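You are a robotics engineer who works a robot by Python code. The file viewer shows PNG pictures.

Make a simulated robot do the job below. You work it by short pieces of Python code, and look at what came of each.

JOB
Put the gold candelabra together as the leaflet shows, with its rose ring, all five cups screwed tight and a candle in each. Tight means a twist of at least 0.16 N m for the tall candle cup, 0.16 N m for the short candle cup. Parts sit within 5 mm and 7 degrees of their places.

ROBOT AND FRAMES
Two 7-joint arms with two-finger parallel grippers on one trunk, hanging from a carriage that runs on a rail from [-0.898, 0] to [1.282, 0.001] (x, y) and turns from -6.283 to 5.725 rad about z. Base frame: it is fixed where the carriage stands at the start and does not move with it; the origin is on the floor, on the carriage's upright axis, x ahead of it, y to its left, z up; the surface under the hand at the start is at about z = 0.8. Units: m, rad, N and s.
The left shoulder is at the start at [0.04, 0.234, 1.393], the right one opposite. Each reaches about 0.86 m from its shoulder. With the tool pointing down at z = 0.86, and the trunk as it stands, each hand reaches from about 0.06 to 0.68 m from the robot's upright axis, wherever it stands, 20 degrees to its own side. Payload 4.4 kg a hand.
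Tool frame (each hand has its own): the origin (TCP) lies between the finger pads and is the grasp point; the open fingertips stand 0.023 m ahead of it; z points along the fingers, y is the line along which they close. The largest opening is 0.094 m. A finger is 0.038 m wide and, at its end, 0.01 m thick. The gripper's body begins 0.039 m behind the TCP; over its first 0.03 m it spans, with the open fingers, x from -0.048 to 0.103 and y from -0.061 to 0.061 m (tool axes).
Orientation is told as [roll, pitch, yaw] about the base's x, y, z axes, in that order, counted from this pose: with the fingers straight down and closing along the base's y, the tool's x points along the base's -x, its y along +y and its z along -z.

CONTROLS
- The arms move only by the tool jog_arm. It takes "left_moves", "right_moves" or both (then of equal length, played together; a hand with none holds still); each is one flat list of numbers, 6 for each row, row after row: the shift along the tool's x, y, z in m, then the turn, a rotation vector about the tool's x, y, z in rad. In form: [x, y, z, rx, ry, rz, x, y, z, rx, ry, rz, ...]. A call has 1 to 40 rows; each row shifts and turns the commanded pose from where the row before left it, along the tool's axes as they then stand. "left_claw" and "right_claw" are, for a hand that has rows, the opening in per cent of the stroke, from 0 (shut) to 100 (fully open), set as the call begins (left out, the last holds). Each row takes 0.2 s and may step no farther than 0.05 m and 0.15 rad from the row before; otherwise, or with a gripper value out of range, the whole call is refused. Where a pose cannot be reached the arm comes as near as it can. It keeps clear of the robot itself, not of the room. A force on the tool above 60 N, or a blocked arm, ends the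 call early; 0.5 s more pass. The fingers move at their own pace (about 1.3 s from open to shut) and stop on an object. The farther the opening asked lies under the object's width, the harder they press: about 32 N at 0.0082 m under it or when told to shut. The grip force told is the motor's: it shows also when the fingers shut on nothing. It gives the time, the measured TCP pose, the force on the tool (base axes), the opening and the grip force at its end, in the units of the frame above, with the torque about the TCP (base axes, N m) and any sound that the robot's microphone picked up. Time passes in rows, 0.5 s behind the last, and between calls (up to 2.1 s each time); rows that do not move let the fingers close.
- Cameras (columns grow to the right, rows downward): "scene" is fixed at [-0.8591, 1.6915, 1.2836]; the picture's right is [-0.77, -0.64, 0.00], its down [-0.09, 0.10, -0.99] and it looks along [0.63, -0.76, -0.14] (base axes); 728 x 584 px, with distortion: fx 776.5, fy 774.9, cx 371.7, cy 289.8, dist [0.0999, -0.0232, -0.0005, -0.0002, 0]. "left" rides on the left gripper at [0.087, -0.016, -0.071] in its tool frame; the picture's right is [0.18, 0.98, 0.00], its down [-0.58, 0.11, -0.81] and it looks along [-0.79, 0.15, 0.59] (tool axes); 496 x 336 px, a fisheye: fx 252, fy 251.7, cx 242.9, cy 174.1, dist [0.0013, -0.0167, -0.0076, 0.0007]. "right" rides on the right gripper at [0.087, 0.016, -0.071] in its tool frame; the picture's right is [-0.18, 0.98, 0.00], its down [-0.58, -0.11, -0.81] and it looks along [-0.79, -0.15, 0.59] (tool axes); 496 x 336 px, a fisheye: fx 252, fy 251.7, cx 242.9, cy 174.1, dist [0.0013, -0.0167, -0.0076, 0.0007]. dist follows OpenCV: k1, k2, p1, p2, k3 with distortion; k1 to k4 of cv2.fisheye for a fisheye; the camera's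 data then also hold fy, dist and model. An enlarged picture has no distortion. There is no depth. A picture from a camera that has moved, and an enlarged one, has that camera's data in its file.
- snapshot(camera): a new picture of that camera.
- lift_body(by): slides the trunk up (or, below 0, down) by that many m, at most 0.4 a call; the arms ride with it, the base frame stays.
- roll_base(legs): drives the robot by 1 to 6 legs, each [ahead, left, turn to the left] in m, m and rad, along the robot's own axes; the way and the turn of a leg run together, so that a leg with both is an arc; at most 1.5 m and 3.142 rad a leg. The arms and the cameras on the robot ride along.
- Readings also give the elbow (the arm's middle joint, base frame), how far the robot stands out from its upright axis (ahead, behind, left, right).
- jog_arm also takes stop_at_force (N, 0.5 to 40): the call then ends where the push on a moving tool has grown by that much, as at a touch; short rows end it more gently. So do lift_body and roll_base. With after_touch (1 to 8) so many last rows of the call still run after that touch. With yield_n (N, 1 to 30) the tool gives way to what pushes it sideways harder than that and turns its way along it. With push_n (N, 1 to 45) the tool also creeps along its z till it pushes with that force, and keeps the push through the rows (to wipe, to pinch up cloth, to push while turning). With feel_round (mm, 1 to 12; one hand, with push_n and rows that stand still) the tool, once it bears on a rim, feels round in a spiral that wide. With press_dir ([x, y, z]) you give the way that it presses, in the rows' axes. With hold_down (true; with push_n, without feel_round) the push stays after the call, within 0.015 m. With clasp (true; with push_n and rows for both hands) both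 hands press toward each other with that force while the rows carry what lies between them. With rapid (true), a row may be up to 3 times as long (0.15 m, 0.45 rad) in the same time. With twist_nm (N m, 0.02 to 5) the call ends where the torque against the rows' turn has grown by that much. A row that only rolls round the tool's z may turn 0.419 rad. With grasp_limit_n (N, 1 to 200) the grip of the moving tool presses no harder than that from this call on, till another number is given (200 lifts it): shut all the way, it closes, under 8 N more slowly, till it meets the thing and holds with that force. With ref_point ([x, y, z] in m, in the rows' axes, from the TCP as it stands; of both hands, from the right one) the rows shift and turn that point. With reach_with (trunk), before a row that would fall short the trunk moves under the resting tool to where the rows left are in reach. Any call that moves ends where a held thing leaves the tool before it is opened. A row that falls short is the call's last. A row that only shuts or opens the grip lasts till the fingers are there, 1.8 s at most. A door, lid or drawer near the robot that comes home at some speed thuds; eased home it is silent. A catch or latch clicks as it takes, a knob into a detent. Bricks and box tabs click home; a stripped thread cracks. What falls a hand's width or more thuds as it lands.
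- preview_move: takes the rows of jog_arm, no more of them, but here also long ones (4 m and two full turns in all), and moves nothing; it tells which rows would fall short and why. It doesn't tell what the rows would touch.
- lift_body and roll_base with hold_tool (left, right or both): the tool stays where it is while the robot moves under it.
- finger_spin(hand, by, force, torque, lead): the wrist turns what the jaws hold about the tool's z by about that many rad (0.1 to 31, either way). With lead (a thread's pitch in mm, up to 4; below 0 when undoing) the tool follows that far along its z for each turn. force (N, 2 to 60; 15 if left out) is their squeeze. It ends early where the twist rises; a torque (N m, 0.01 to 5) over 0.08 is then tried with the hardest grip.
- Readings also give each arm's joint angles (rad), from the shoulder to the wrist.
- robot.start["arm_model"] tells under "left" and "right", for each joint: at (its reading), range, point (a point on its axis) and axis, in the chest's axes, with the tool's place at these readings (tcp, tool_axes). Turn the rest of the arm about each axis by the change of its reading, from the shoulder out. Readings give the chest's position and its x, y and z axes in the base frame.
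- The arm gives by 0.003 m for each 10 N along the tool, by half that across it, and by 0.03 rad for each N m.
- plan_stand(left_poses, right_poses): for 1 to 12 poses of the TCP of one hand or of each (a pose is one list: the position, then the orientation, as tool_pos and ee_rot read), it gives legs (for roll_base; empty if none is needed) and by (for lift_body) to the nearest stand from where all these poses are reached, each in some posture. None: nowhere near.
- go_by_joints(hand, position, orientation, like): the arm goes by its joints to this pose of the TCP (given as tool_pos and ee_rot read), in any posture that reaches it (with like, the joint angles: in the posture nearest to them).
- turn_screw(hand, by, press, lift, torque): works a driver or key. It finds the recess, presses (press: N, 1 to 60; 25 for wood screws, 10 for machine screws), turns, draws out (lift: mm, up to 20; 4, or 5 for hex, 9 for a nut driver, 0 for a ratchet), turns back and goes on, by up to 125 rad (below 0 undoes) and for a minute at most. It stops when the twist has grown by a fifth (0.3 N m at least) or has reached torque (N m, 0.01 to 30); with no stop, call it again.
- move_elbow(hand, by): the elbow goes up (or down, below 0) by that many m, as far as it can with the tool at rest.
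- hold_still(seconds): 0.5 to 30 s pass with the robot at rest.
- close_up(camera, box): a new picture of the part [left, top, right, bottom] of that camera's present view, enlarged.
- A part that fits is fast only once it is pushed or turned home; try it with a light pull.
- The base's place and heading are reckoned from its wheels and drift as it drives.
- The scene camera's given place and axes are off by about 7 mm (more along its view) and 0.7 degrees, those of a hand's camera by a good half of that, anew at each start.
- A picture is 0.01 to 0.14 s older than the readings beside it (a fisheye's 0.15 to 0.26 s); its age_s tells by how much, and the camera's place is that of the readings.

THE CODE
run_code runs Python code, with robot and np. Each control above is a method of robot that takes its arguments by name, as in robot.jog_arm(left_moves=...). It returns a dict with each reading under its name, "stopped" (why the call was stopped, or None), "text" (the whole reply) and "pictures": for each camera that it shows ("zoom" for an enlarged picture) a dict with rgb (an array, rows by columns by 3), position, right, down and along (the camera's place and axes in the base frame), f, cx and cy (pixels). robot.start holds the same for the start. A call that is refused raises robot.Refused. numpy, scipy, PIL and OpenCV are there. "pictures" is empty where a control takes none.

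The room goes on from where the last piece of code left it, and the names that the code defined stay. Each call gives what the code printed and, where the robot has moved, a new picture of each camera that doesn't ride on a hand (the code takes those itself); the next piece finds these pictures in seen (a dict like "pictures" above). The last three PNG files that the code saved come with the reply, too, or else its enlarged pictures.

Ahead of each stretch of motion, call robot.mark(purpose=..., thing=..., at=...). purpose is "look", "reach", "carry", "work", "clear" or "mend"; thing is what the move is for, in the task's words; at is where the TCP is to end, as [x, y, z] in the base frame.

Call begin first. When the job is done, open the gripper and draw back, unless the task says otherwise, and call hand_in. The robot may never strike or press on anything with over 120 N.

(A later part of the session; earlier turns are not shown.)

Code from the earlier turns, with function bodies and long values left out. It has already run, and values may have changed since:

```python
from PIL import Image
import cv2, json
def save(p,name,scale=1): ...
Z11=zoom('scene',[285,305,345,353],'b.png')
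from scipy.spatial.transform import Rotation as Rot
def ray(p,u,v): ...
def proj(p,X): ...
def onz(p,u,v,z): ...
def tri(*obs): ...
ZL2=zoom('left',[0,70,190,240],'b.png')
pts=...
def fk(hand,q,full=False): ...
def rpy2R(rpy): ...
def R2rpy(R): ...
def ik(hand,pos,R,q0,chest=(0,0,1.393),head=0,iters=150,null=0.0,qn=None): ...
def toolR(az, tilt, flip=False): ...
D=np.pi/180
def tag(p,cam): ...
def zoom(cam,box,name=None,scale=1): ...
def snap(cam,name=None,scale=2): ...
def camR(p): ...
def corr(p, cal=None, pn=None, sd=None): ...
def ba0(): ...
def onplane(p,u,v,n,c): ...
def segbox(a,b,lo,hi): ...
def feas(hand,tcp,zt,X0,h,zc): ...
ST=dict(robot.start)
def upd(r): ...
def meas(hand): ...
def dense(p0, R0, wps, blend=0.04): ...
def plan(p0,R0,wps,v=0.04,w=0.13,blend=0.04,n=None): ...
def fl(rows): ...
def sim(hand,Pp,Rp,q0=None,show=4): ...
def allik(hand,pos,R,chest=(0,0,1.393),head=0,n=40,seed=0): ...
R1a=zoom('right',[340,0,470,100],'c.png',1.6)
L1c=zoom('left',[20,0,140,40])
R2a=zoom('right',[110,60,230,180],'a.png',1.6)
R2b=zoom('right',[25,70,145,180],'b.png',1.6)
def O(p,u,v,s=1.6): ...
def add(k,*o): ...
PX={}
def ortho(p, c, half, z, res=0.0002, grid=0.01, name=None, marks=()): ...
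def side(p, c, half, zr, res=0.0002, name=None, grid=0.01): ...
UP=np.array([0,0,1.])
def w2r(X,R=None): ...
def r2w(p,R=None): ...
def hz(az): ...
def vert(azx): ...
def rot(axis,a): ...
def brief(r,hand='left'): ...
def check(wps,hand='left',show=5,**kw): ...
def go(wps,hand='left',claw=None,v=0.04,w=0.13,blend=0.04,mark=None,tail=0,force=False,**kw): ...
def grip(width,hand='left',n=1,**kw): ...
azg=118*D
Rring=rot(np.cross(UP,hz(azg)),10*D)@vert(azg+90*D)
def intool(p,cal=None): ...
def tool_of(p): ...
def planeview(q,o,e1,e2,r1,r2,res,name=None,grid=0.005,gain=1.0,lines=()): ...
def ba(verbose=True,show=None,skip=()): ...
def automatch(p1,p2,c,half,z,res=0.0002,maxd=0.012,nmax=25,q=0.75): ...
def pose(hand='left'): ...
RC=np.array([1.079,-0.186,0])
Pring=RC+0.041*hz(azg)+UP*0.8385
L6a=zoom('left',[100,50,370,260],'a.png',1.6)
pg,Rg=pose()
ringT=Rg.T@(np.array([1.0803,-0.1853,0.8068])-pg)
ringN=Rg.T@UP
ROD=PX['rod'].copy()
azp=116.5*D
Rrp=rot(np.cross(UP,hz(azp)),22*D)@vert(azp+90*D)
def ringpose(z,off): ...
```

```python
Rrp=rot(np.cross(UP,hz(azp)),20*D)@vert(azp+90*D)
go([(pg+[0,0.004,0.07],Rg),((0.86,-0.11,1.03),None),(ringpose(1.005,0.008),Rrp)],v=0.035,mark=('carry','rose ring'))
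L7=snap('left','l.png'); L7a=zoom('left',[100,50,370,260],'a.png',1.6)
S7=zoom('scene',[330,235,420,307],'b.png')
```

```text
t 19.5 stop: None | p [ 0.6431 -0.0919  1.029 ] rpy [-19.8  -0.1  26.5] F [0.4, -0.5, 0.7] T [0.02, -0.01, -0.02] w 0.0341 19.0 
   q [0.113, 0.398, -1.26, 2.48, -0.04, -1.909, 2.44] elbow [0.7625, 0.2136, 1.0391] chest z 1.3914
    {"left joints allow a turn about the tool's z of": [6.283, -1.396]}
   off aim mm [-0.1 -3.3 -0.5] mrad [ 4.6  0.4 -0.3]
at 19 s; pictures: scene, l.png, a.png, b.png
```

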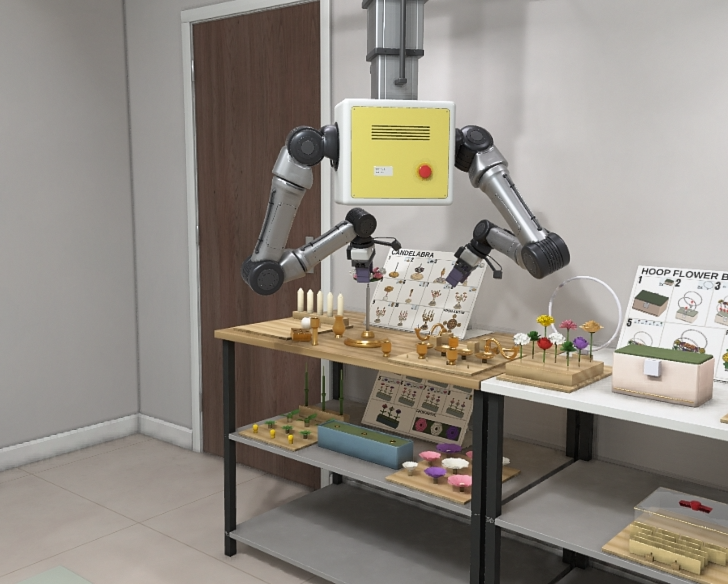

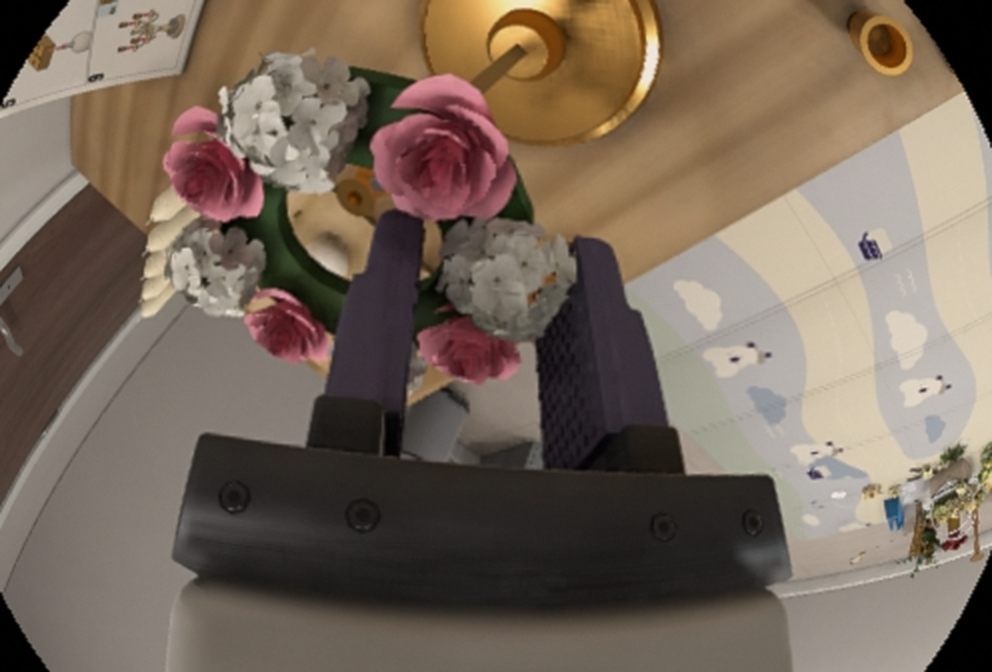

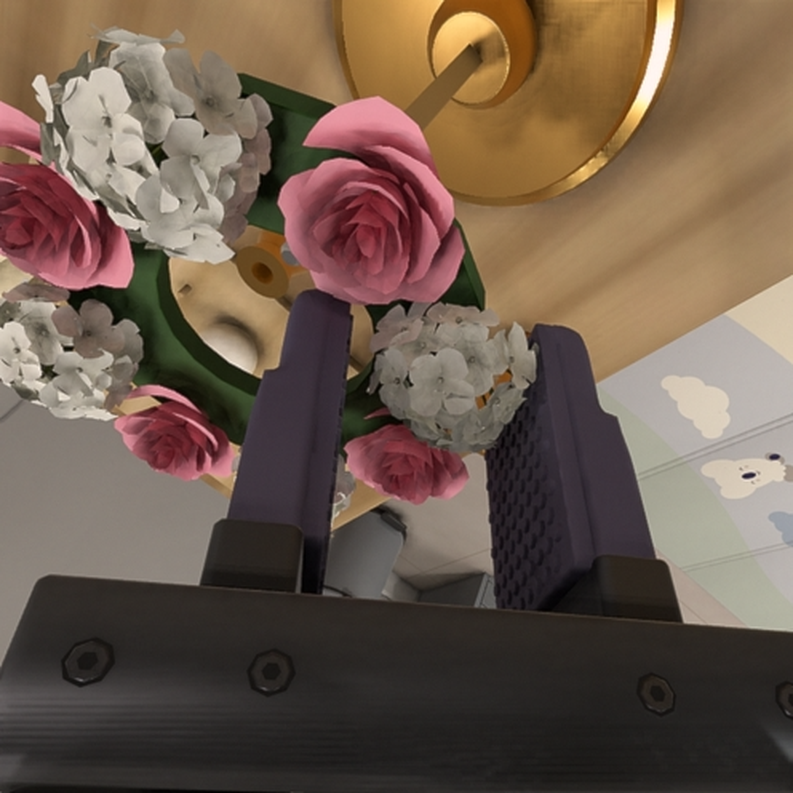

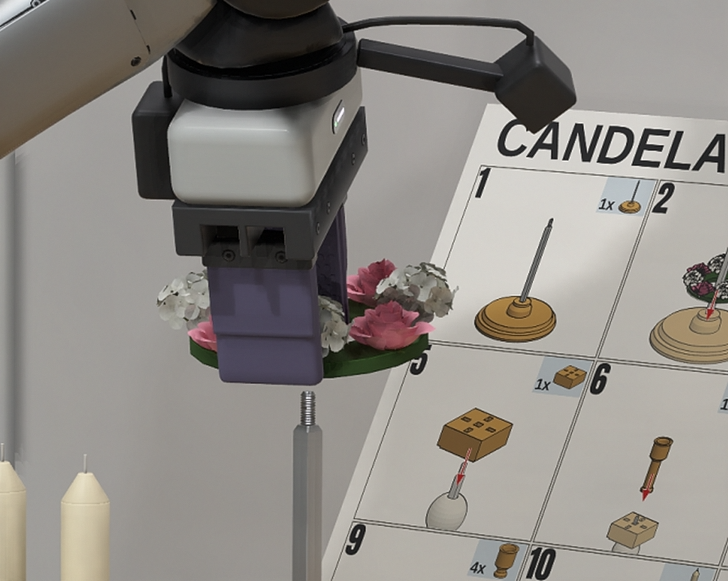

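```python
L7b=zoom('left',[200,0,340,90],'a.png',1.6); L7c=zoom('left',[150,65,215,130],'b.png',1.6)
print(proj(corr(L7c),ROD)*1.6,proj(corr(L7c),PX['vase'])*1.6)
ortho(L7b,ROD,0.03,0.839,res=0.0001,grid=0.005,name='c.png',marks=[(ROD[0],ROD[1],0.016)])
```

```text
[501.1665 409.7591] [372.1641 456.7351]
at 19 s; pictures: a.png, b.png, c.png
```

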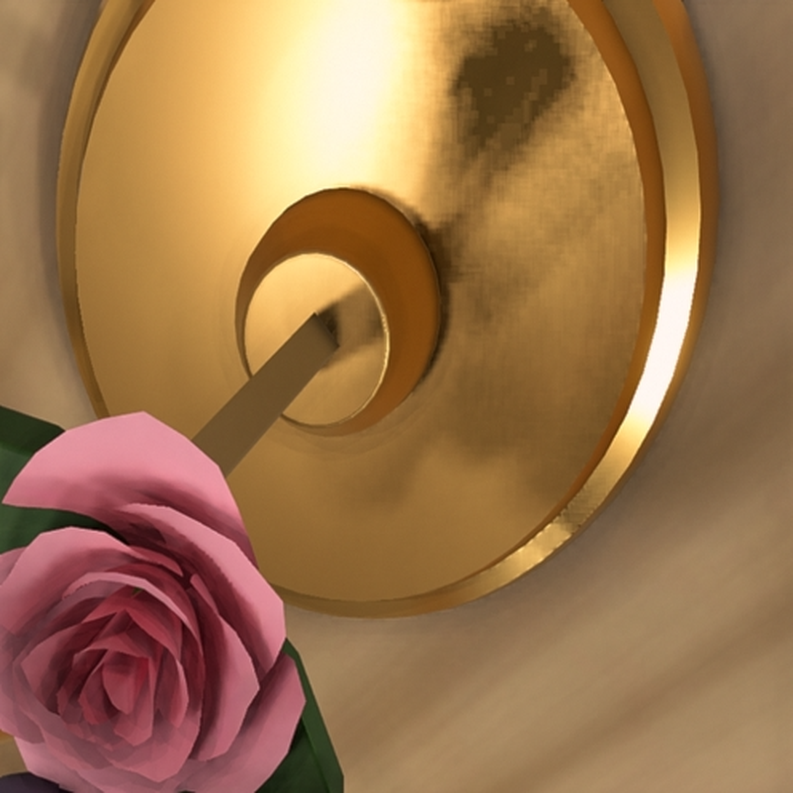

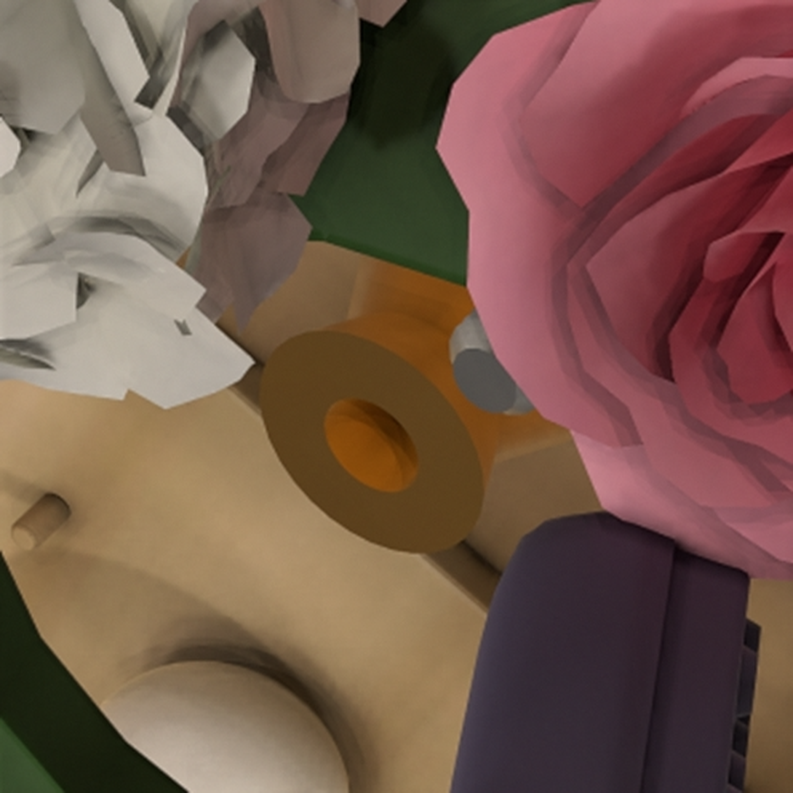

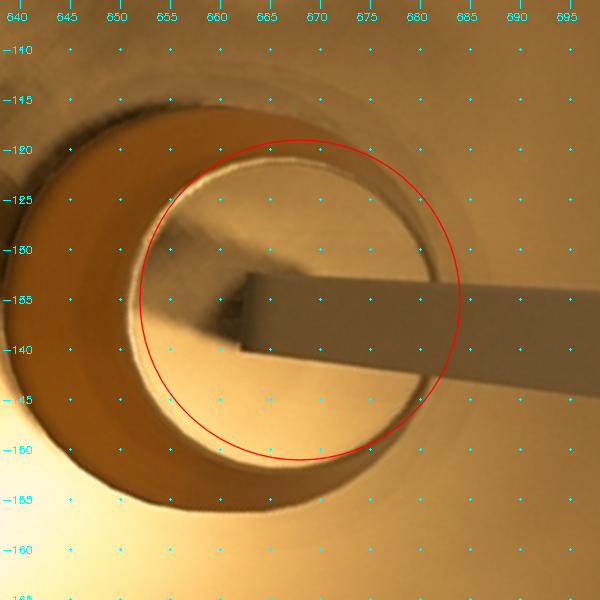

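```python
from scipy.ndimage import map_coordinates, gaussian_filter
def circfit(p,c,z,r,search=0.003,mode='edge',fixr=False,arc=None,band=None,q=None,normal=None):
    # centre of a level circle of about radius r at height z; returns centre, radius, observation
    q=corr(p) if q is None else q; im=gaussian_filter(p['rgb'].astype(float),(0.8,0.8,0)); c=np.array([c[0],c[1],z]); n=UP if normal is None else np.array(normal)
    e1=np.cross([0,1.,0] if abs(n[1])<.9 else [1.,0,0],n); e1/=np.linalg.norm(e1); e2=np.cross(n,e1)
    th=np.linspace(0,2*np.pi,72,endpoint=False) if arc is None else np.linspace(arc[0]*D,arc[1]*D,50); dirs=np.cos(th)[:,None]*e1+np.sin(th)[:,None]*e2
    def samp(P):
        uv=proj(q,P.reshape(-1,3)); return np.stack([map_coordinates(im[...,k],[uv[:,1],uv[:,0]],order=1,mode='nearest') for k in range(3)],-1).reshape(P.shape[:-1]+(3,))
    d=max(r*0.03,0.00015)
    def score(cc,rr):
        a=samp(cc+dirs*(rr-d)); b=samp(cc+dirs*(rr+d))
        if mode=='ridge': s=np.clip((2*samp(cc+dirs*rr)-a-b).sum(-1),0,None)
        else: s=np.linalg.norm(a-b,axis=-1)
        return np.sqrt(s+1).mean()
    best=(score(c,r),c,r); band=r*0.08 if band is None else band
    for sr,br,k in ((search,band,int(max(3,min(8,search/d)))),(d*1.2,d,2),(d*.4,d*.4,2)):
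        _,c0,r0=best
        for i in np.linspace(-sr,sr,2*k+1):
            for j in np.linspace(-sr,sr,2*k+1):
                for rr in ([r] if fixr else r0+np.linspace(-br,br,5)):
                    cc=c0+i*e1+j*e2; s=score(cc,rr)
                    if s>best[0]: best=(s,cc,rr)
    s,cc,rr=best
    return cc,rr,(p,)+tuple(proj(q,cc))
for p in (L7b,R2a,R1a,L1c):
    cc,rr,o=circfit(p,ROD,0.839,0.0157,mode='ridge',band=0.0005); print(cc,rr); add('boss',o)
add('rod',O(L7c,485,381)); add('vase',O(L7c,371,446))
pts['rod']=[o for o in pts['rod'] if o[0] is not ZL2]
ba(show=['rod','boss','vase','ball','hubc','tall'])
```

```text
[ 0.666  -0.1363  0.839 ] 0.015058699999999998
[ 0.6671 -0.1359  0.839 ] 0.0156058
[ 0.6675 -0.1362  0.839 ] 0.015199999999999998
[ 0.6673 -0.1357  0.839 ] 0.015402899999999999
scene [-0.3 -3.4 -7.2  2.2  1.2 -8.1] +- [2.9 2.9 3.5 1.1 1.2 1.5]
left [-1.  -5.3 -0.2 -1.1  6.1 -4.7] +- [0.2 0.4 0.6 1.4 1.2 1. ]
right [6.2 3.5 3.8 0.9 2.7 8.5] +- [0.4 0.4 0.6 1.6 1.7 1.2]
stands {1: array([-0.8, -0.6, -0.2]), 2: array([ 1.5,  1.1, -4.5])} pose noise rms [0.26 0.18 0.31 0.28 0.48 0.19]
tool pts {'seam': array([18.6,  3.9, 22.4]), 'step': array([18.3, 12.9,  1. ]), 'far': array([-18.7,   0.6,  22.7])} res 0.38
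rms 0.71 bad [('cup2', 'scene', 587, 3.8)]
rod [ 0.6683 -0.136   0.9872] [0.8 0.8 0.5]
vase [ 0.8041 -0.153   0.8683] [1.  0.9 0.6]
tall [ 0.7737 -0.0092  0.8812] [1.  0.9 0.7]
hubc [ 0.853  -0.0294  0.8287] [1.1 1.  0.8]
ball [ 0.9401 -0.148   0.8475] [1.2 1.1 0.8]
boss [ 0.668  -0.1359  0.8387] [0.9 0.8 0.6]
at 19 s; pictures: none, as the robot has not moved
```

```python
CMD={}
def start(hand,rel):
    p,R=pose(hand)
    if CMD.get(hand) is None: return p,R
    pc,Rc=r2w(*CMD[hand]); dv=Rot.from_matrix(R@Rc.T).as_rotvec()
    if np.linalg.norm(dv)>0.03 or np.linalg.norm(p-pc)>0.008: print('   (aim reset)',p-pc,dv); return p,R
    return (p if rel else pc+0.5*(p-pc)),Rot.from_rotvec(0.35*dv).as_matrix()@Rc
def go(wps,hand='left',claw=None,v=0.04,w=0.13,blend=0.04,mark=None,tail=0,force=False,rel=False,**kw):
    p,R=start(hand,rel); rows,Pp,Rp=plan(p,R,wps,v=v,w=w,blend=blend)
    if tail: rows=np.vstack([rows,np.zeros((tail,6))])
    assert len(rows)<=40,len(rows)
    pv=robot.preview_move(**{hand+'_moves':fl(rows)})['text']
    if 'every row is in reach' not in pv and not force: raise Exception(pv)
    if mark: robot.mark(purpose=mark[0],thing=mark[1],at=[float(a) for a in w2r(Pp[-1])])
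    a={hand+'_moves':fl(rows)}; a.update(kw)
    if claw is not None: a[hand+'_claw']=float(np.clip(claw/0.094*100,0,100))
    r=upd(robot.jog_arm(**a)); brief(r,hand)
    CMD[hand]=w2r(Pp[-1],Rp[-1]) if not r['stopped'] and not any(k in kw for k in ('push_n','yield_n')) else None
    p2,R2_=pose(hand); print('   off aim mm',np.round((p2-Pp[-1])*1000,1),'mrad',np.round(Rot.from_matrix(R2_@Rp[-1].T).as_rotvec()*1000,1))
    return r
ROD=np.array([0.6682,-0.136,0.9872])
go([(ringpose(0.997,0.008),Rrp),(ringpose(0.885,0.007),Rrp),(ringpose(0.856,0.003),Rrp)],v=0.018,blend=0.01,mark=('carry','rose ring'))
L8a=zoom('left',[100,30,370,260],'a.png',1.6)
S8=zoom('scene',[330,285,410,355],'b.png')
R8=zoom('right',[265,0,385,110],'c.png',1.6)
```

```text
t 22.1 stop: None | p [ 0.643  -0.0931  0.8807] rpy [-20.3  -0.1  26.9] F [-1.3, 0.3, -0.2] T [0.01, 0.02, -0.01] w 0.0341 18.5 
   q [0.047, 0.471, -1.306, 2.072, -0.122, -1.419, 2.519] elbow [0.7558, 0.2482, 1.0443] chest z 1.3915
    {"left joints allow a turn about the tool's z of": [6.283, -1.396]}
   off aim mm [-2.7  0.9  0.2] mrad [-3.7 -3.8  7.5]
at 22 s; pictures: scene, a.png, b.png, c.png
```

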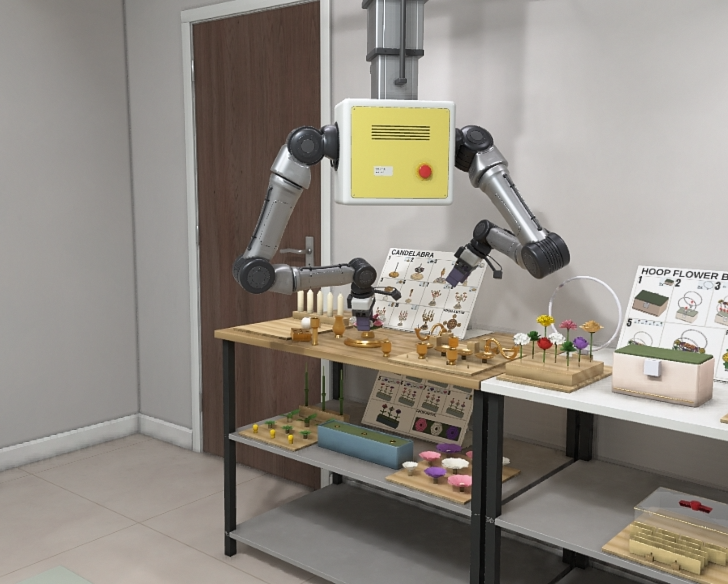

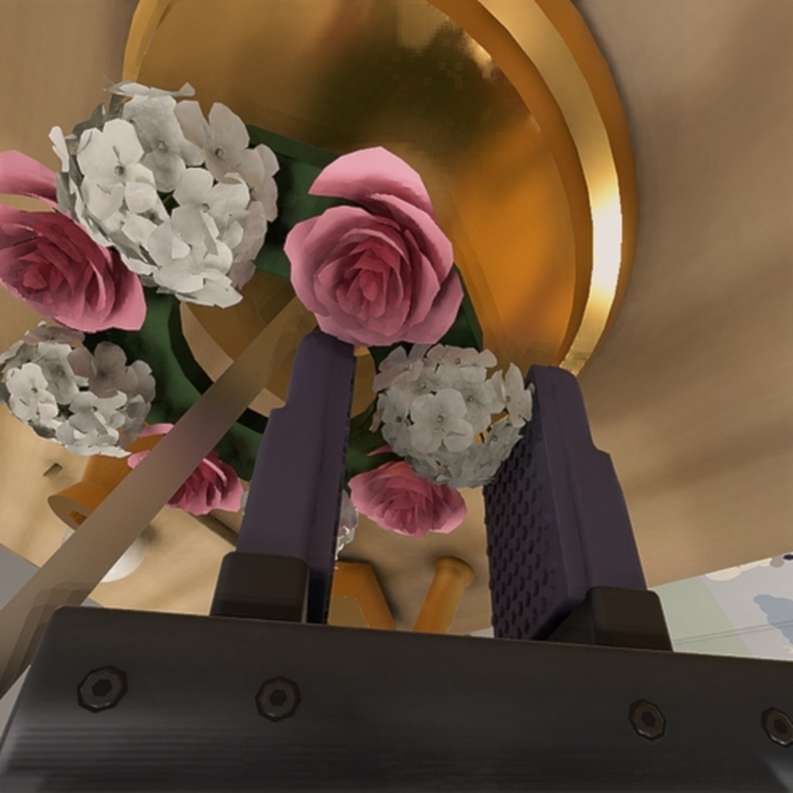

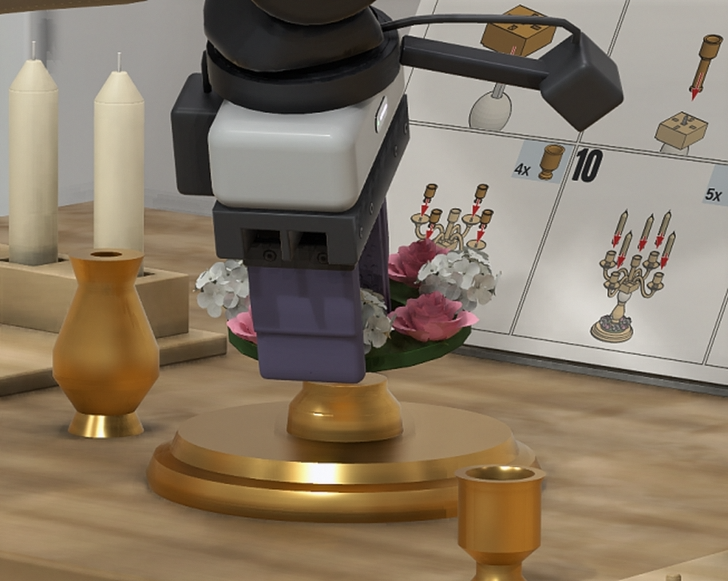

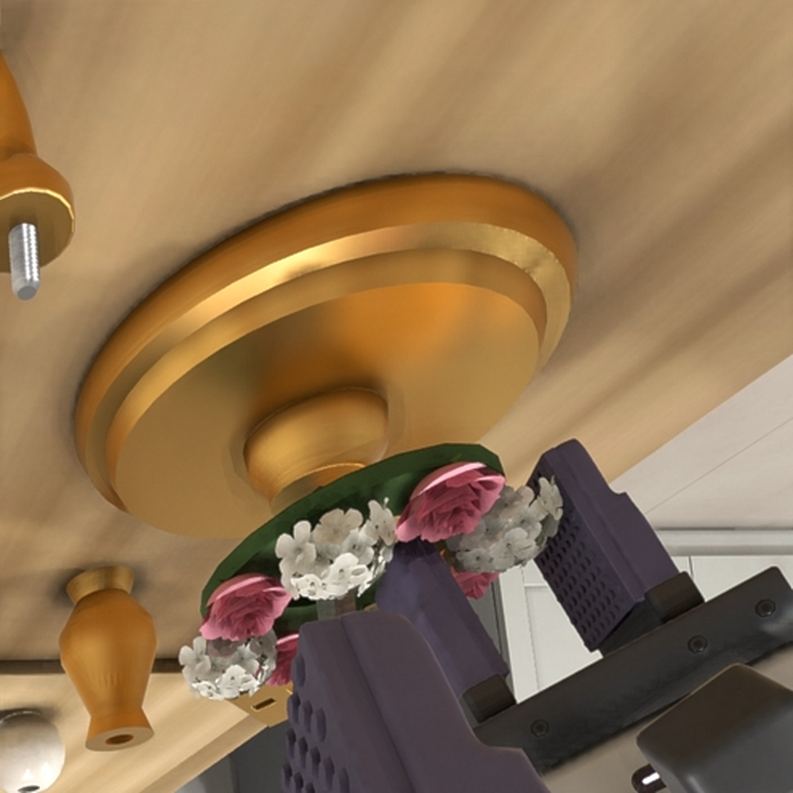

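```python
def overlay(p,curves,name,scale=1.6,q=None):
    q=corr(p) if q is None else q
    im=cv2.resize(p['rgb'],None,fx=scale,fy=scale,interpolation=cv2.INTER_CUBIC)
    cols=[(255,0,0),(0,255,0),(0,160,255),(255,0,255)]
    for i,c in enumerate(curves):
        col=cols[0]
        if isinstance(c,tuple): c,k=c; col=cols[k]
        uv=(np.atleast_2d(proj(q,np.array(c)))+.5)*scale-.5
        if len(uv)==1: cv2.drawMarker(im,tuple(int(round(a)) for a in uv[0]),col,cv2.MARKER_CROSS,12,1)
        else: cv2.polylines(im,[np.round(np.clip(uv,-1e5,1e5)*16).astype(np.int32)],False,col,1,cv2.LINE_AA,4)
    if name: Image.fromarray(im).save(name)
    return im
def circle(c,r,n=UP):
    n=np.array(n,float); e1=np.cross([0,1.,0] if abs(n[1])<.9 else [1.,0,0],n); e1/=np.linalg.norm(e1); e2=np.cross(n,e1); t=np.linspace(0,2*np.pi,65)[:,None]
    return np.array(c)+r*(np.cos(t)*e1+np.sin(t)*e2)
YAW=-3.0*D
def rodlines(z0=0.839,z1=0.972): return [np.array([np.r_[ROD[:2],z]+0.00566*hz(YAW+np.pi/4+k*np.pi/2) for z in np.linspace(z0,z1,20)]) for k in range(4)]
p,R=pose(); rc=p+R@ringT
cv=rodlines()+[(circle(np.r_[ROD[:2],0.8387],0.0153),1),(circle(np.r_[ROD[:2],0.819],0.064),1),(circle(rc+0.006*R@ringN,0.023,R@ringN),2),(circle(rc,0.046,R@ringN),2)]
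overlay(L8a,cv,'a.png'); overlay(S8,cv,'b.png',1); overlay(R8,cv,'c.png')
print(rc,meas('left')[0],r2w(meas('left')[0]),p)
```

```text
[ 0.6645 -0.1323  0.8564] [ 0.642  -0.0957  0.8807] [ 0.6435 -0.0948  0.8807] [ 0.643  -0.0931  0.8807]
at 22 s; pictures: a.png, b.png, c.png
```

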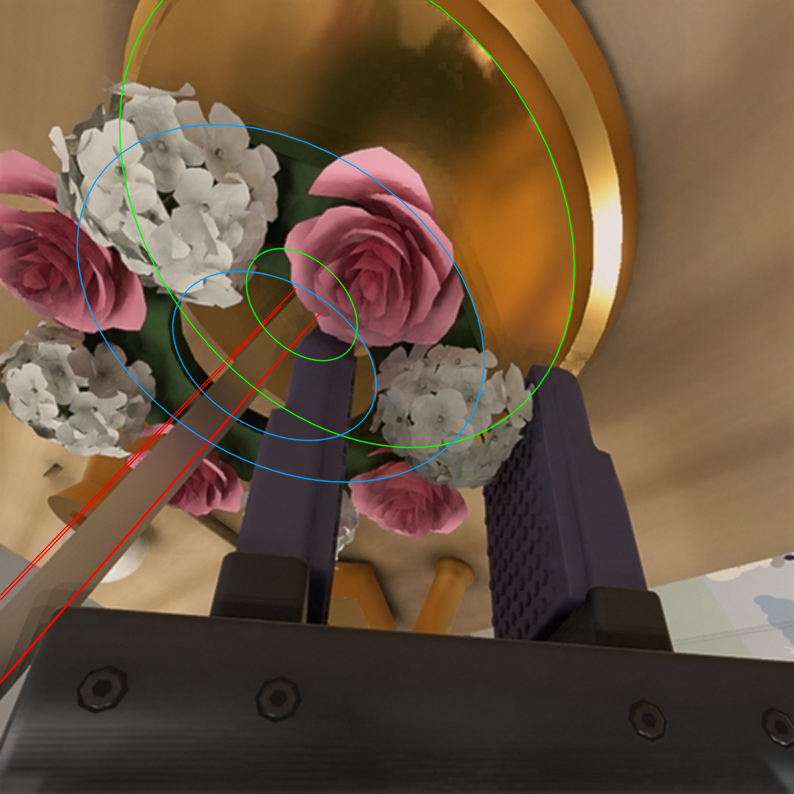

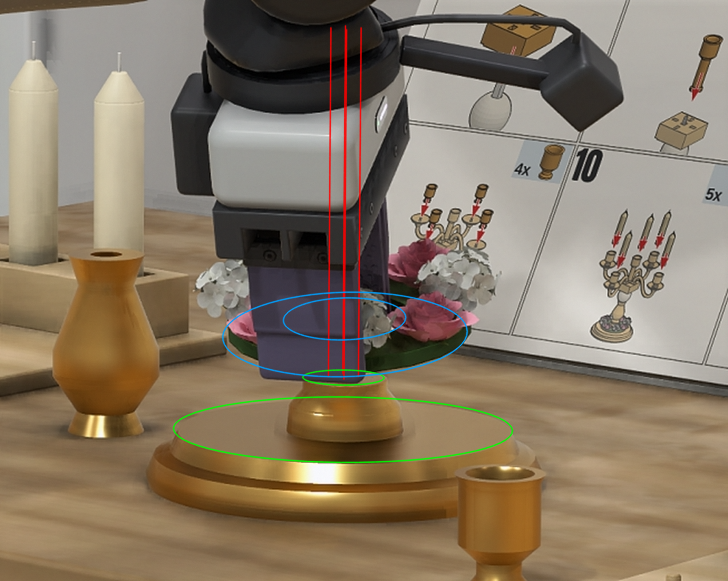

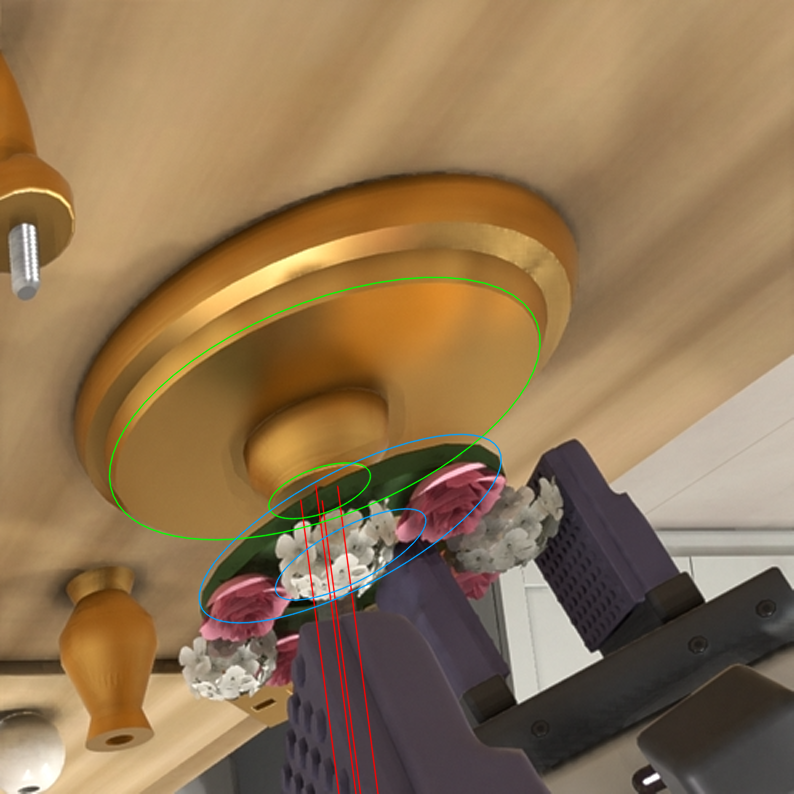

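```python
go([(ringpose(0.845,0.0012),Rrp),(ringpose(0.8295,0.001),Rrp)],v=0.006,blend=0.005,rel=True,mark=('carry','rose ring'),stop_at_force=3)
L9a=zoom('left',[100,30,370,260],'a.png',1.6)
S9=zoom('scene',[335,300,400,352],'b.png')
R9=zoom('right',[275,10,375,100],'c.png',1.6)
```

```text
t 24.4 stop: stopped in row 7 (left hand): the force on the tool changed by as much as was asked; the commanded pose now lies on the row's line, as far along as the tool got | p [ 0.6467 -0.095   0.8528] rpy [-20.3  -0.1  26.4] F [-0.5, -0.2, 0.7] T [0.02, -0.01, 0.02] w 0.0341 19.0 
   q [0.054, 0.468, -1.314, 1.984, -0.12, -1.335, 2.529] elbow [0.7591, 0.2477, 1.0455] chest z 1.3917
    {"left joints allow a turn about the tool's z of": [6.283, -1.396], 'stopped in row 7 (left hand)': "the force on the tool changed by as much as was asked; the commanded pose now lies on the row's line, as far along as the tool got"}
   off aim mm [ 0.2  0.8 -1.2] mrad [-3.6 -4.  -1.1]
at 24 s; pictures: scene, a.png, b.png, c.png
```

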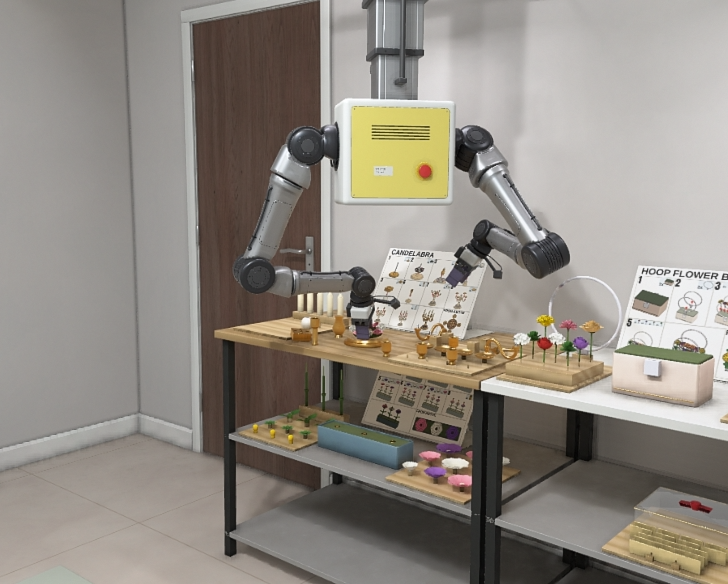

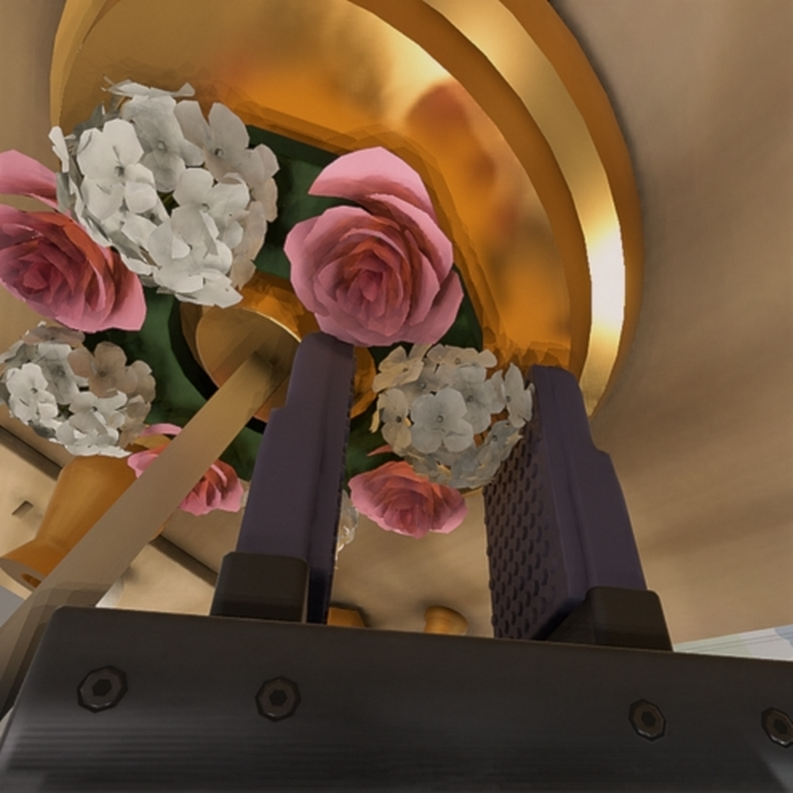

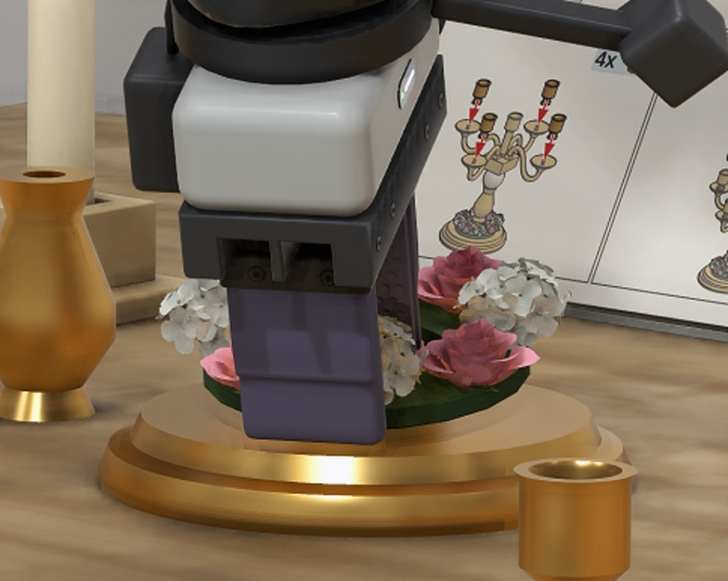

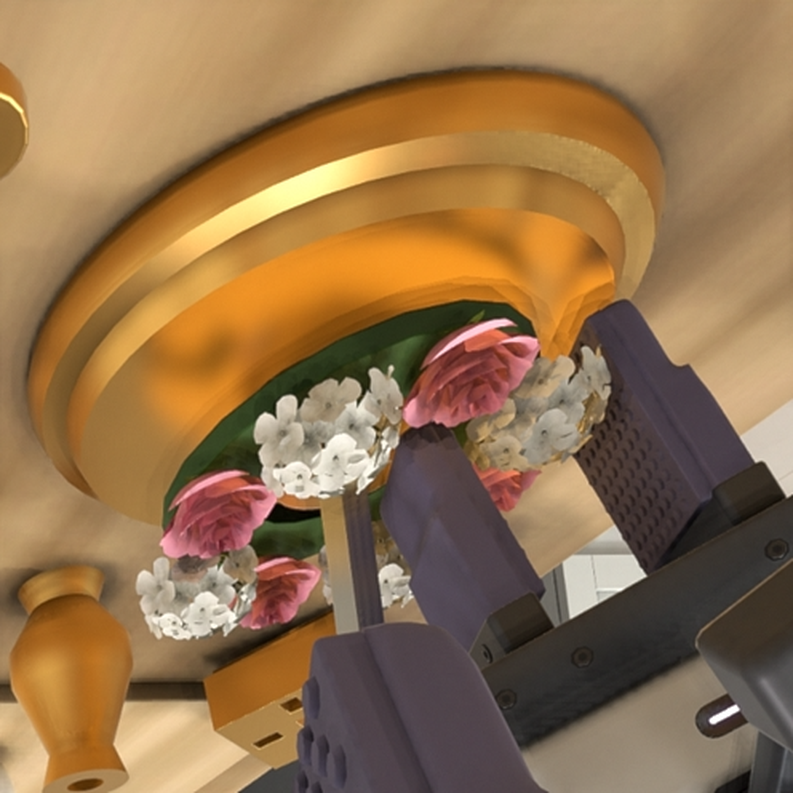

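```python
SV=zoom('scene',[322,308,358,344]); SBl=zoom('scene',[292,308,324,336]); 
i1=side(SV,PX['vase'],0.03,(0.79,0.88),res=0.000125,grid=0.005); i2=side(R2a,PX['vase'],0.03,(0.79,0.88),res=0.000125,grid=0.005)
Image.fromarray(np.hstack([i1,i2])).save('a.png')
i1=side(R2b,PX['ball'],0.03,(0.79,0.88),res=0.000125,grid=0.005); i2=side(Z11,PX['tall'],0.03,(0.795,0.885),res=0.000125,grid=0.005)
Image.fromarray(np.hstack([i1,i2])).save('b.png')
p,R=pose()
for az in (-90,-120):
    Rv=toolR(az*D,60*D); V=PX['vase']
    print(az); check([(p+[0,0,0.012],R),(p+[0,0,0.012]-0.07*R[:,2],R),(np.r_[V[:2],0.86]-0.09*Rv[:,2]+[0,0,0.03],Rv),(np.r_[V[:2],0.86],Rv),(np.r_[V[:2],1.06],Rv),(np.r_[ROD[:2],1.06],Rv),(np.r_[ROD[:2],0.9],Rv)],show=4)
```

```text
-90
0 [ 0.6467 -0.095   0.8528] [ 0.06  0.47 -1.31  1.99 -0.12 -1.33  2.53] 0.0 elbow [0.759 0.249 1.046]
4 [ 0.6562 -0.0742  0.9291] [ 0.02  0.58 -1.24  2.27 -0.06 -1.41  2.58] 0.0 elbow [0.774 0.284 1.063]
8 [ 0.717  -0.0742  0.9327] [-0.06  0.76 -1.01  2.24  0.15 -0.91  2.86] 0.0 elbow [0.797 0.339 1.101]
12 [ 0.7785 -0.076   0.9332] [-0.19  0.8  -0.76  2.11  0.39 -0.45  3.  ] 0.0 elbow [0.784 0.37  1.116]
16 [ 0.8041 -0.1521  0.8879] [-0.04  0.6  -0.81  1.82  0.53 -0.3   2.97] 0.0 elbow [0.776 0.298 1.069]
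20 [ 0.7973 -0.1522  1.0462] [-0.13  0.55 -0.53  2.29  0.54 -0.81  3.  ] 0.0 elbow [0.751 0.306 1.064]
24 [ 0.6682 -0.136   1.0197] [-0.43  0.37 -0.66  2.36  0.17 -0.76  2.95] 0.0 elbow [0.624 0.325 1.057]
28 [ 0.6682 -0.136   0.9   ] [-0.39  0.39 -0.71  1.98  0.23 -0.4   2.9 ] 0.0 elbow [0.638 0.321 1.055]
28 every row is in reach
-120
0 [ 0.6467 -0.095   0.8528] [ 0.06  0.47 -1.31  1.99 -0.12 -1.33  2.53] 0.0 elbow [0.759 0.249 1.046]
4 [ 0.661  -0.0751  0.9303] [ 0.05  0.59 -1.24  2.27  0.02 -1.41  2.54] 0.0 elbow [0.784 0.281 1.066]
8 [ 0.7507 -0.0801  0.933 ] [ 0.13  0.84 -1.04  2.16  0.65 -0.82  2.51] 0.0 elbow [0.851 0.325 1.126]
12 [ 0.8289 -0.0906  0.9284] [ 0.24  0.92 -1.05  1.85  1.83 -0.48  1.77] 0.0 elbow [0.882 0.324 1.153]
16 [ 0.8041 -0.153   0.9426] [ 0.39  0.81 -1.18  1.85  1.59 -0.43  2.08] 0.0 elbow [0.896 0.274 1.138]
20 [ 0.7532 -0.1467  1.06  ] [ 0.43  0.89 -1.15  2.27  1.04 -0.56  2.79] 0.0 elbow [0.912 0.289 1.162]
24 [ 0.6682 -0.136   0.9769] [ 0.2   0.75 -1.22  2.17  0.69 -0.48  2.84] 0.0 elbow [0.848 0.29  1.105]
27 [ 0.6682 -0.136   0.9   ] [ 0.25  0.7  -1.36  1.92  0.78 -0.27  2.71] 0.0 elbow [0.848 0.271 1.097]
27 every row is in reach
at 24 s; pictures: scene, a.png, b.png
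```

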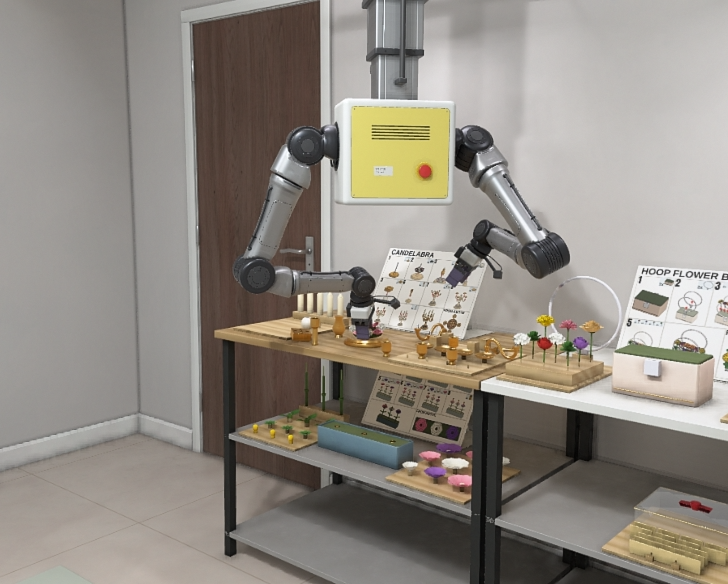

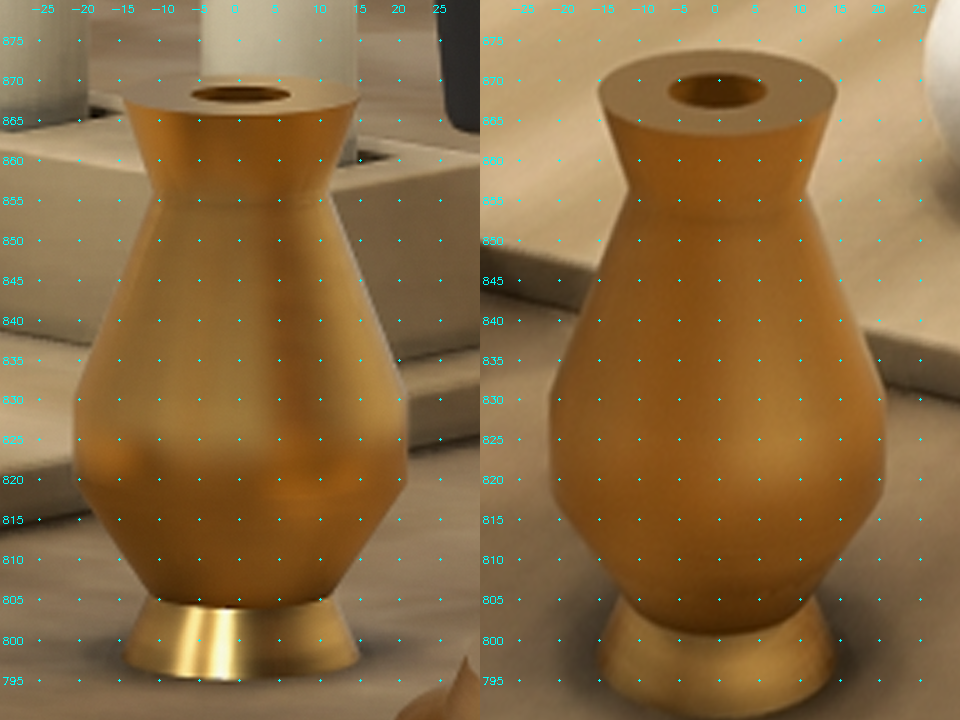

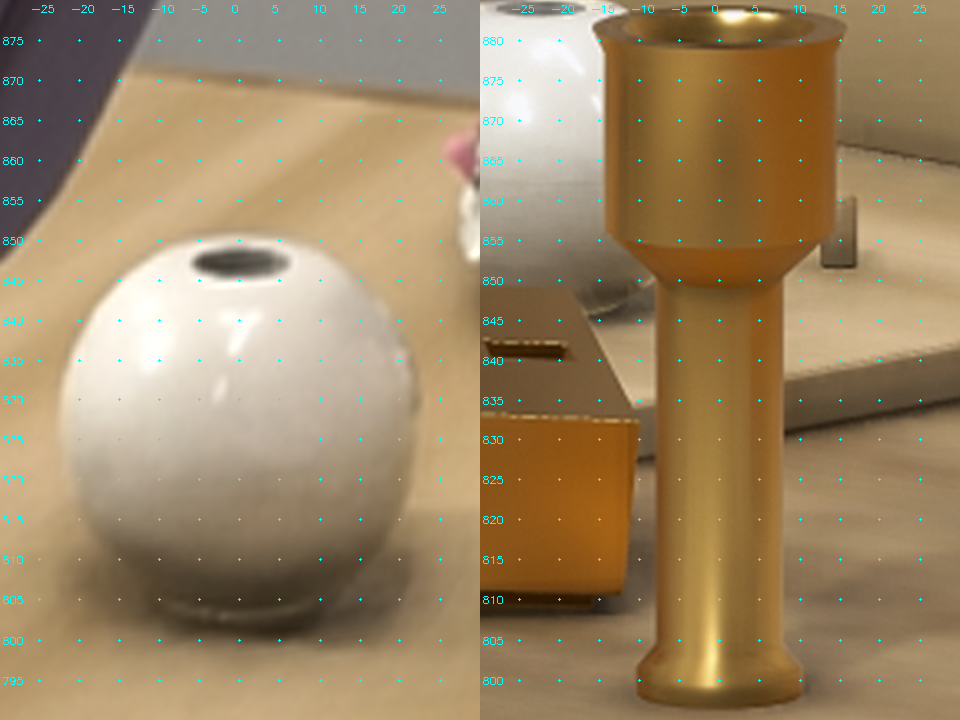

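```python
robot.mark(purpose='clear',thing='rose ring',at=[float(a) for a in ST['left_tool_pos']])
r=upd(robot.jog_arm(left_moves=[0.]*6,right_moves=[0.]*6,left_claw=0.042/0.094*100,right_claw=15)); brief(r)
L10a=zoom('left',[100,30,370,260],'a.png',1.6)
S10=zoom('scene',[335,300,400,352],'b.png')
R10=zoom('right',[265,10,405,170],'c.png',1.6)
```

```text
t 25.9 stop: None | p [ 0.647  -0.0954  0.853 ] rpy [-20.3  -0.1  26.4] F [-1.1, 0.2, 1.2] T [-0.02, 0.0, 0.03] w 0.042 0.1 
   q [0.056, 0.468, -1.312, 1.984, -0.119, -1.335, 2.527] elbow [0.7591, 0.2494, 1.0448] chest z 1.3917
    {'left_mean force': [-0.36, 0.48, 0.47], 'right_mean force': [0.03, 0.16, -0.11], "left joints allow a turn about the tool's z of": [6.283, -1.396], "right joints allow a turn about the tool's z of": [2.269, -3.142]}
at 26 s; pictures: scene, a.png, b.png, c.png
```

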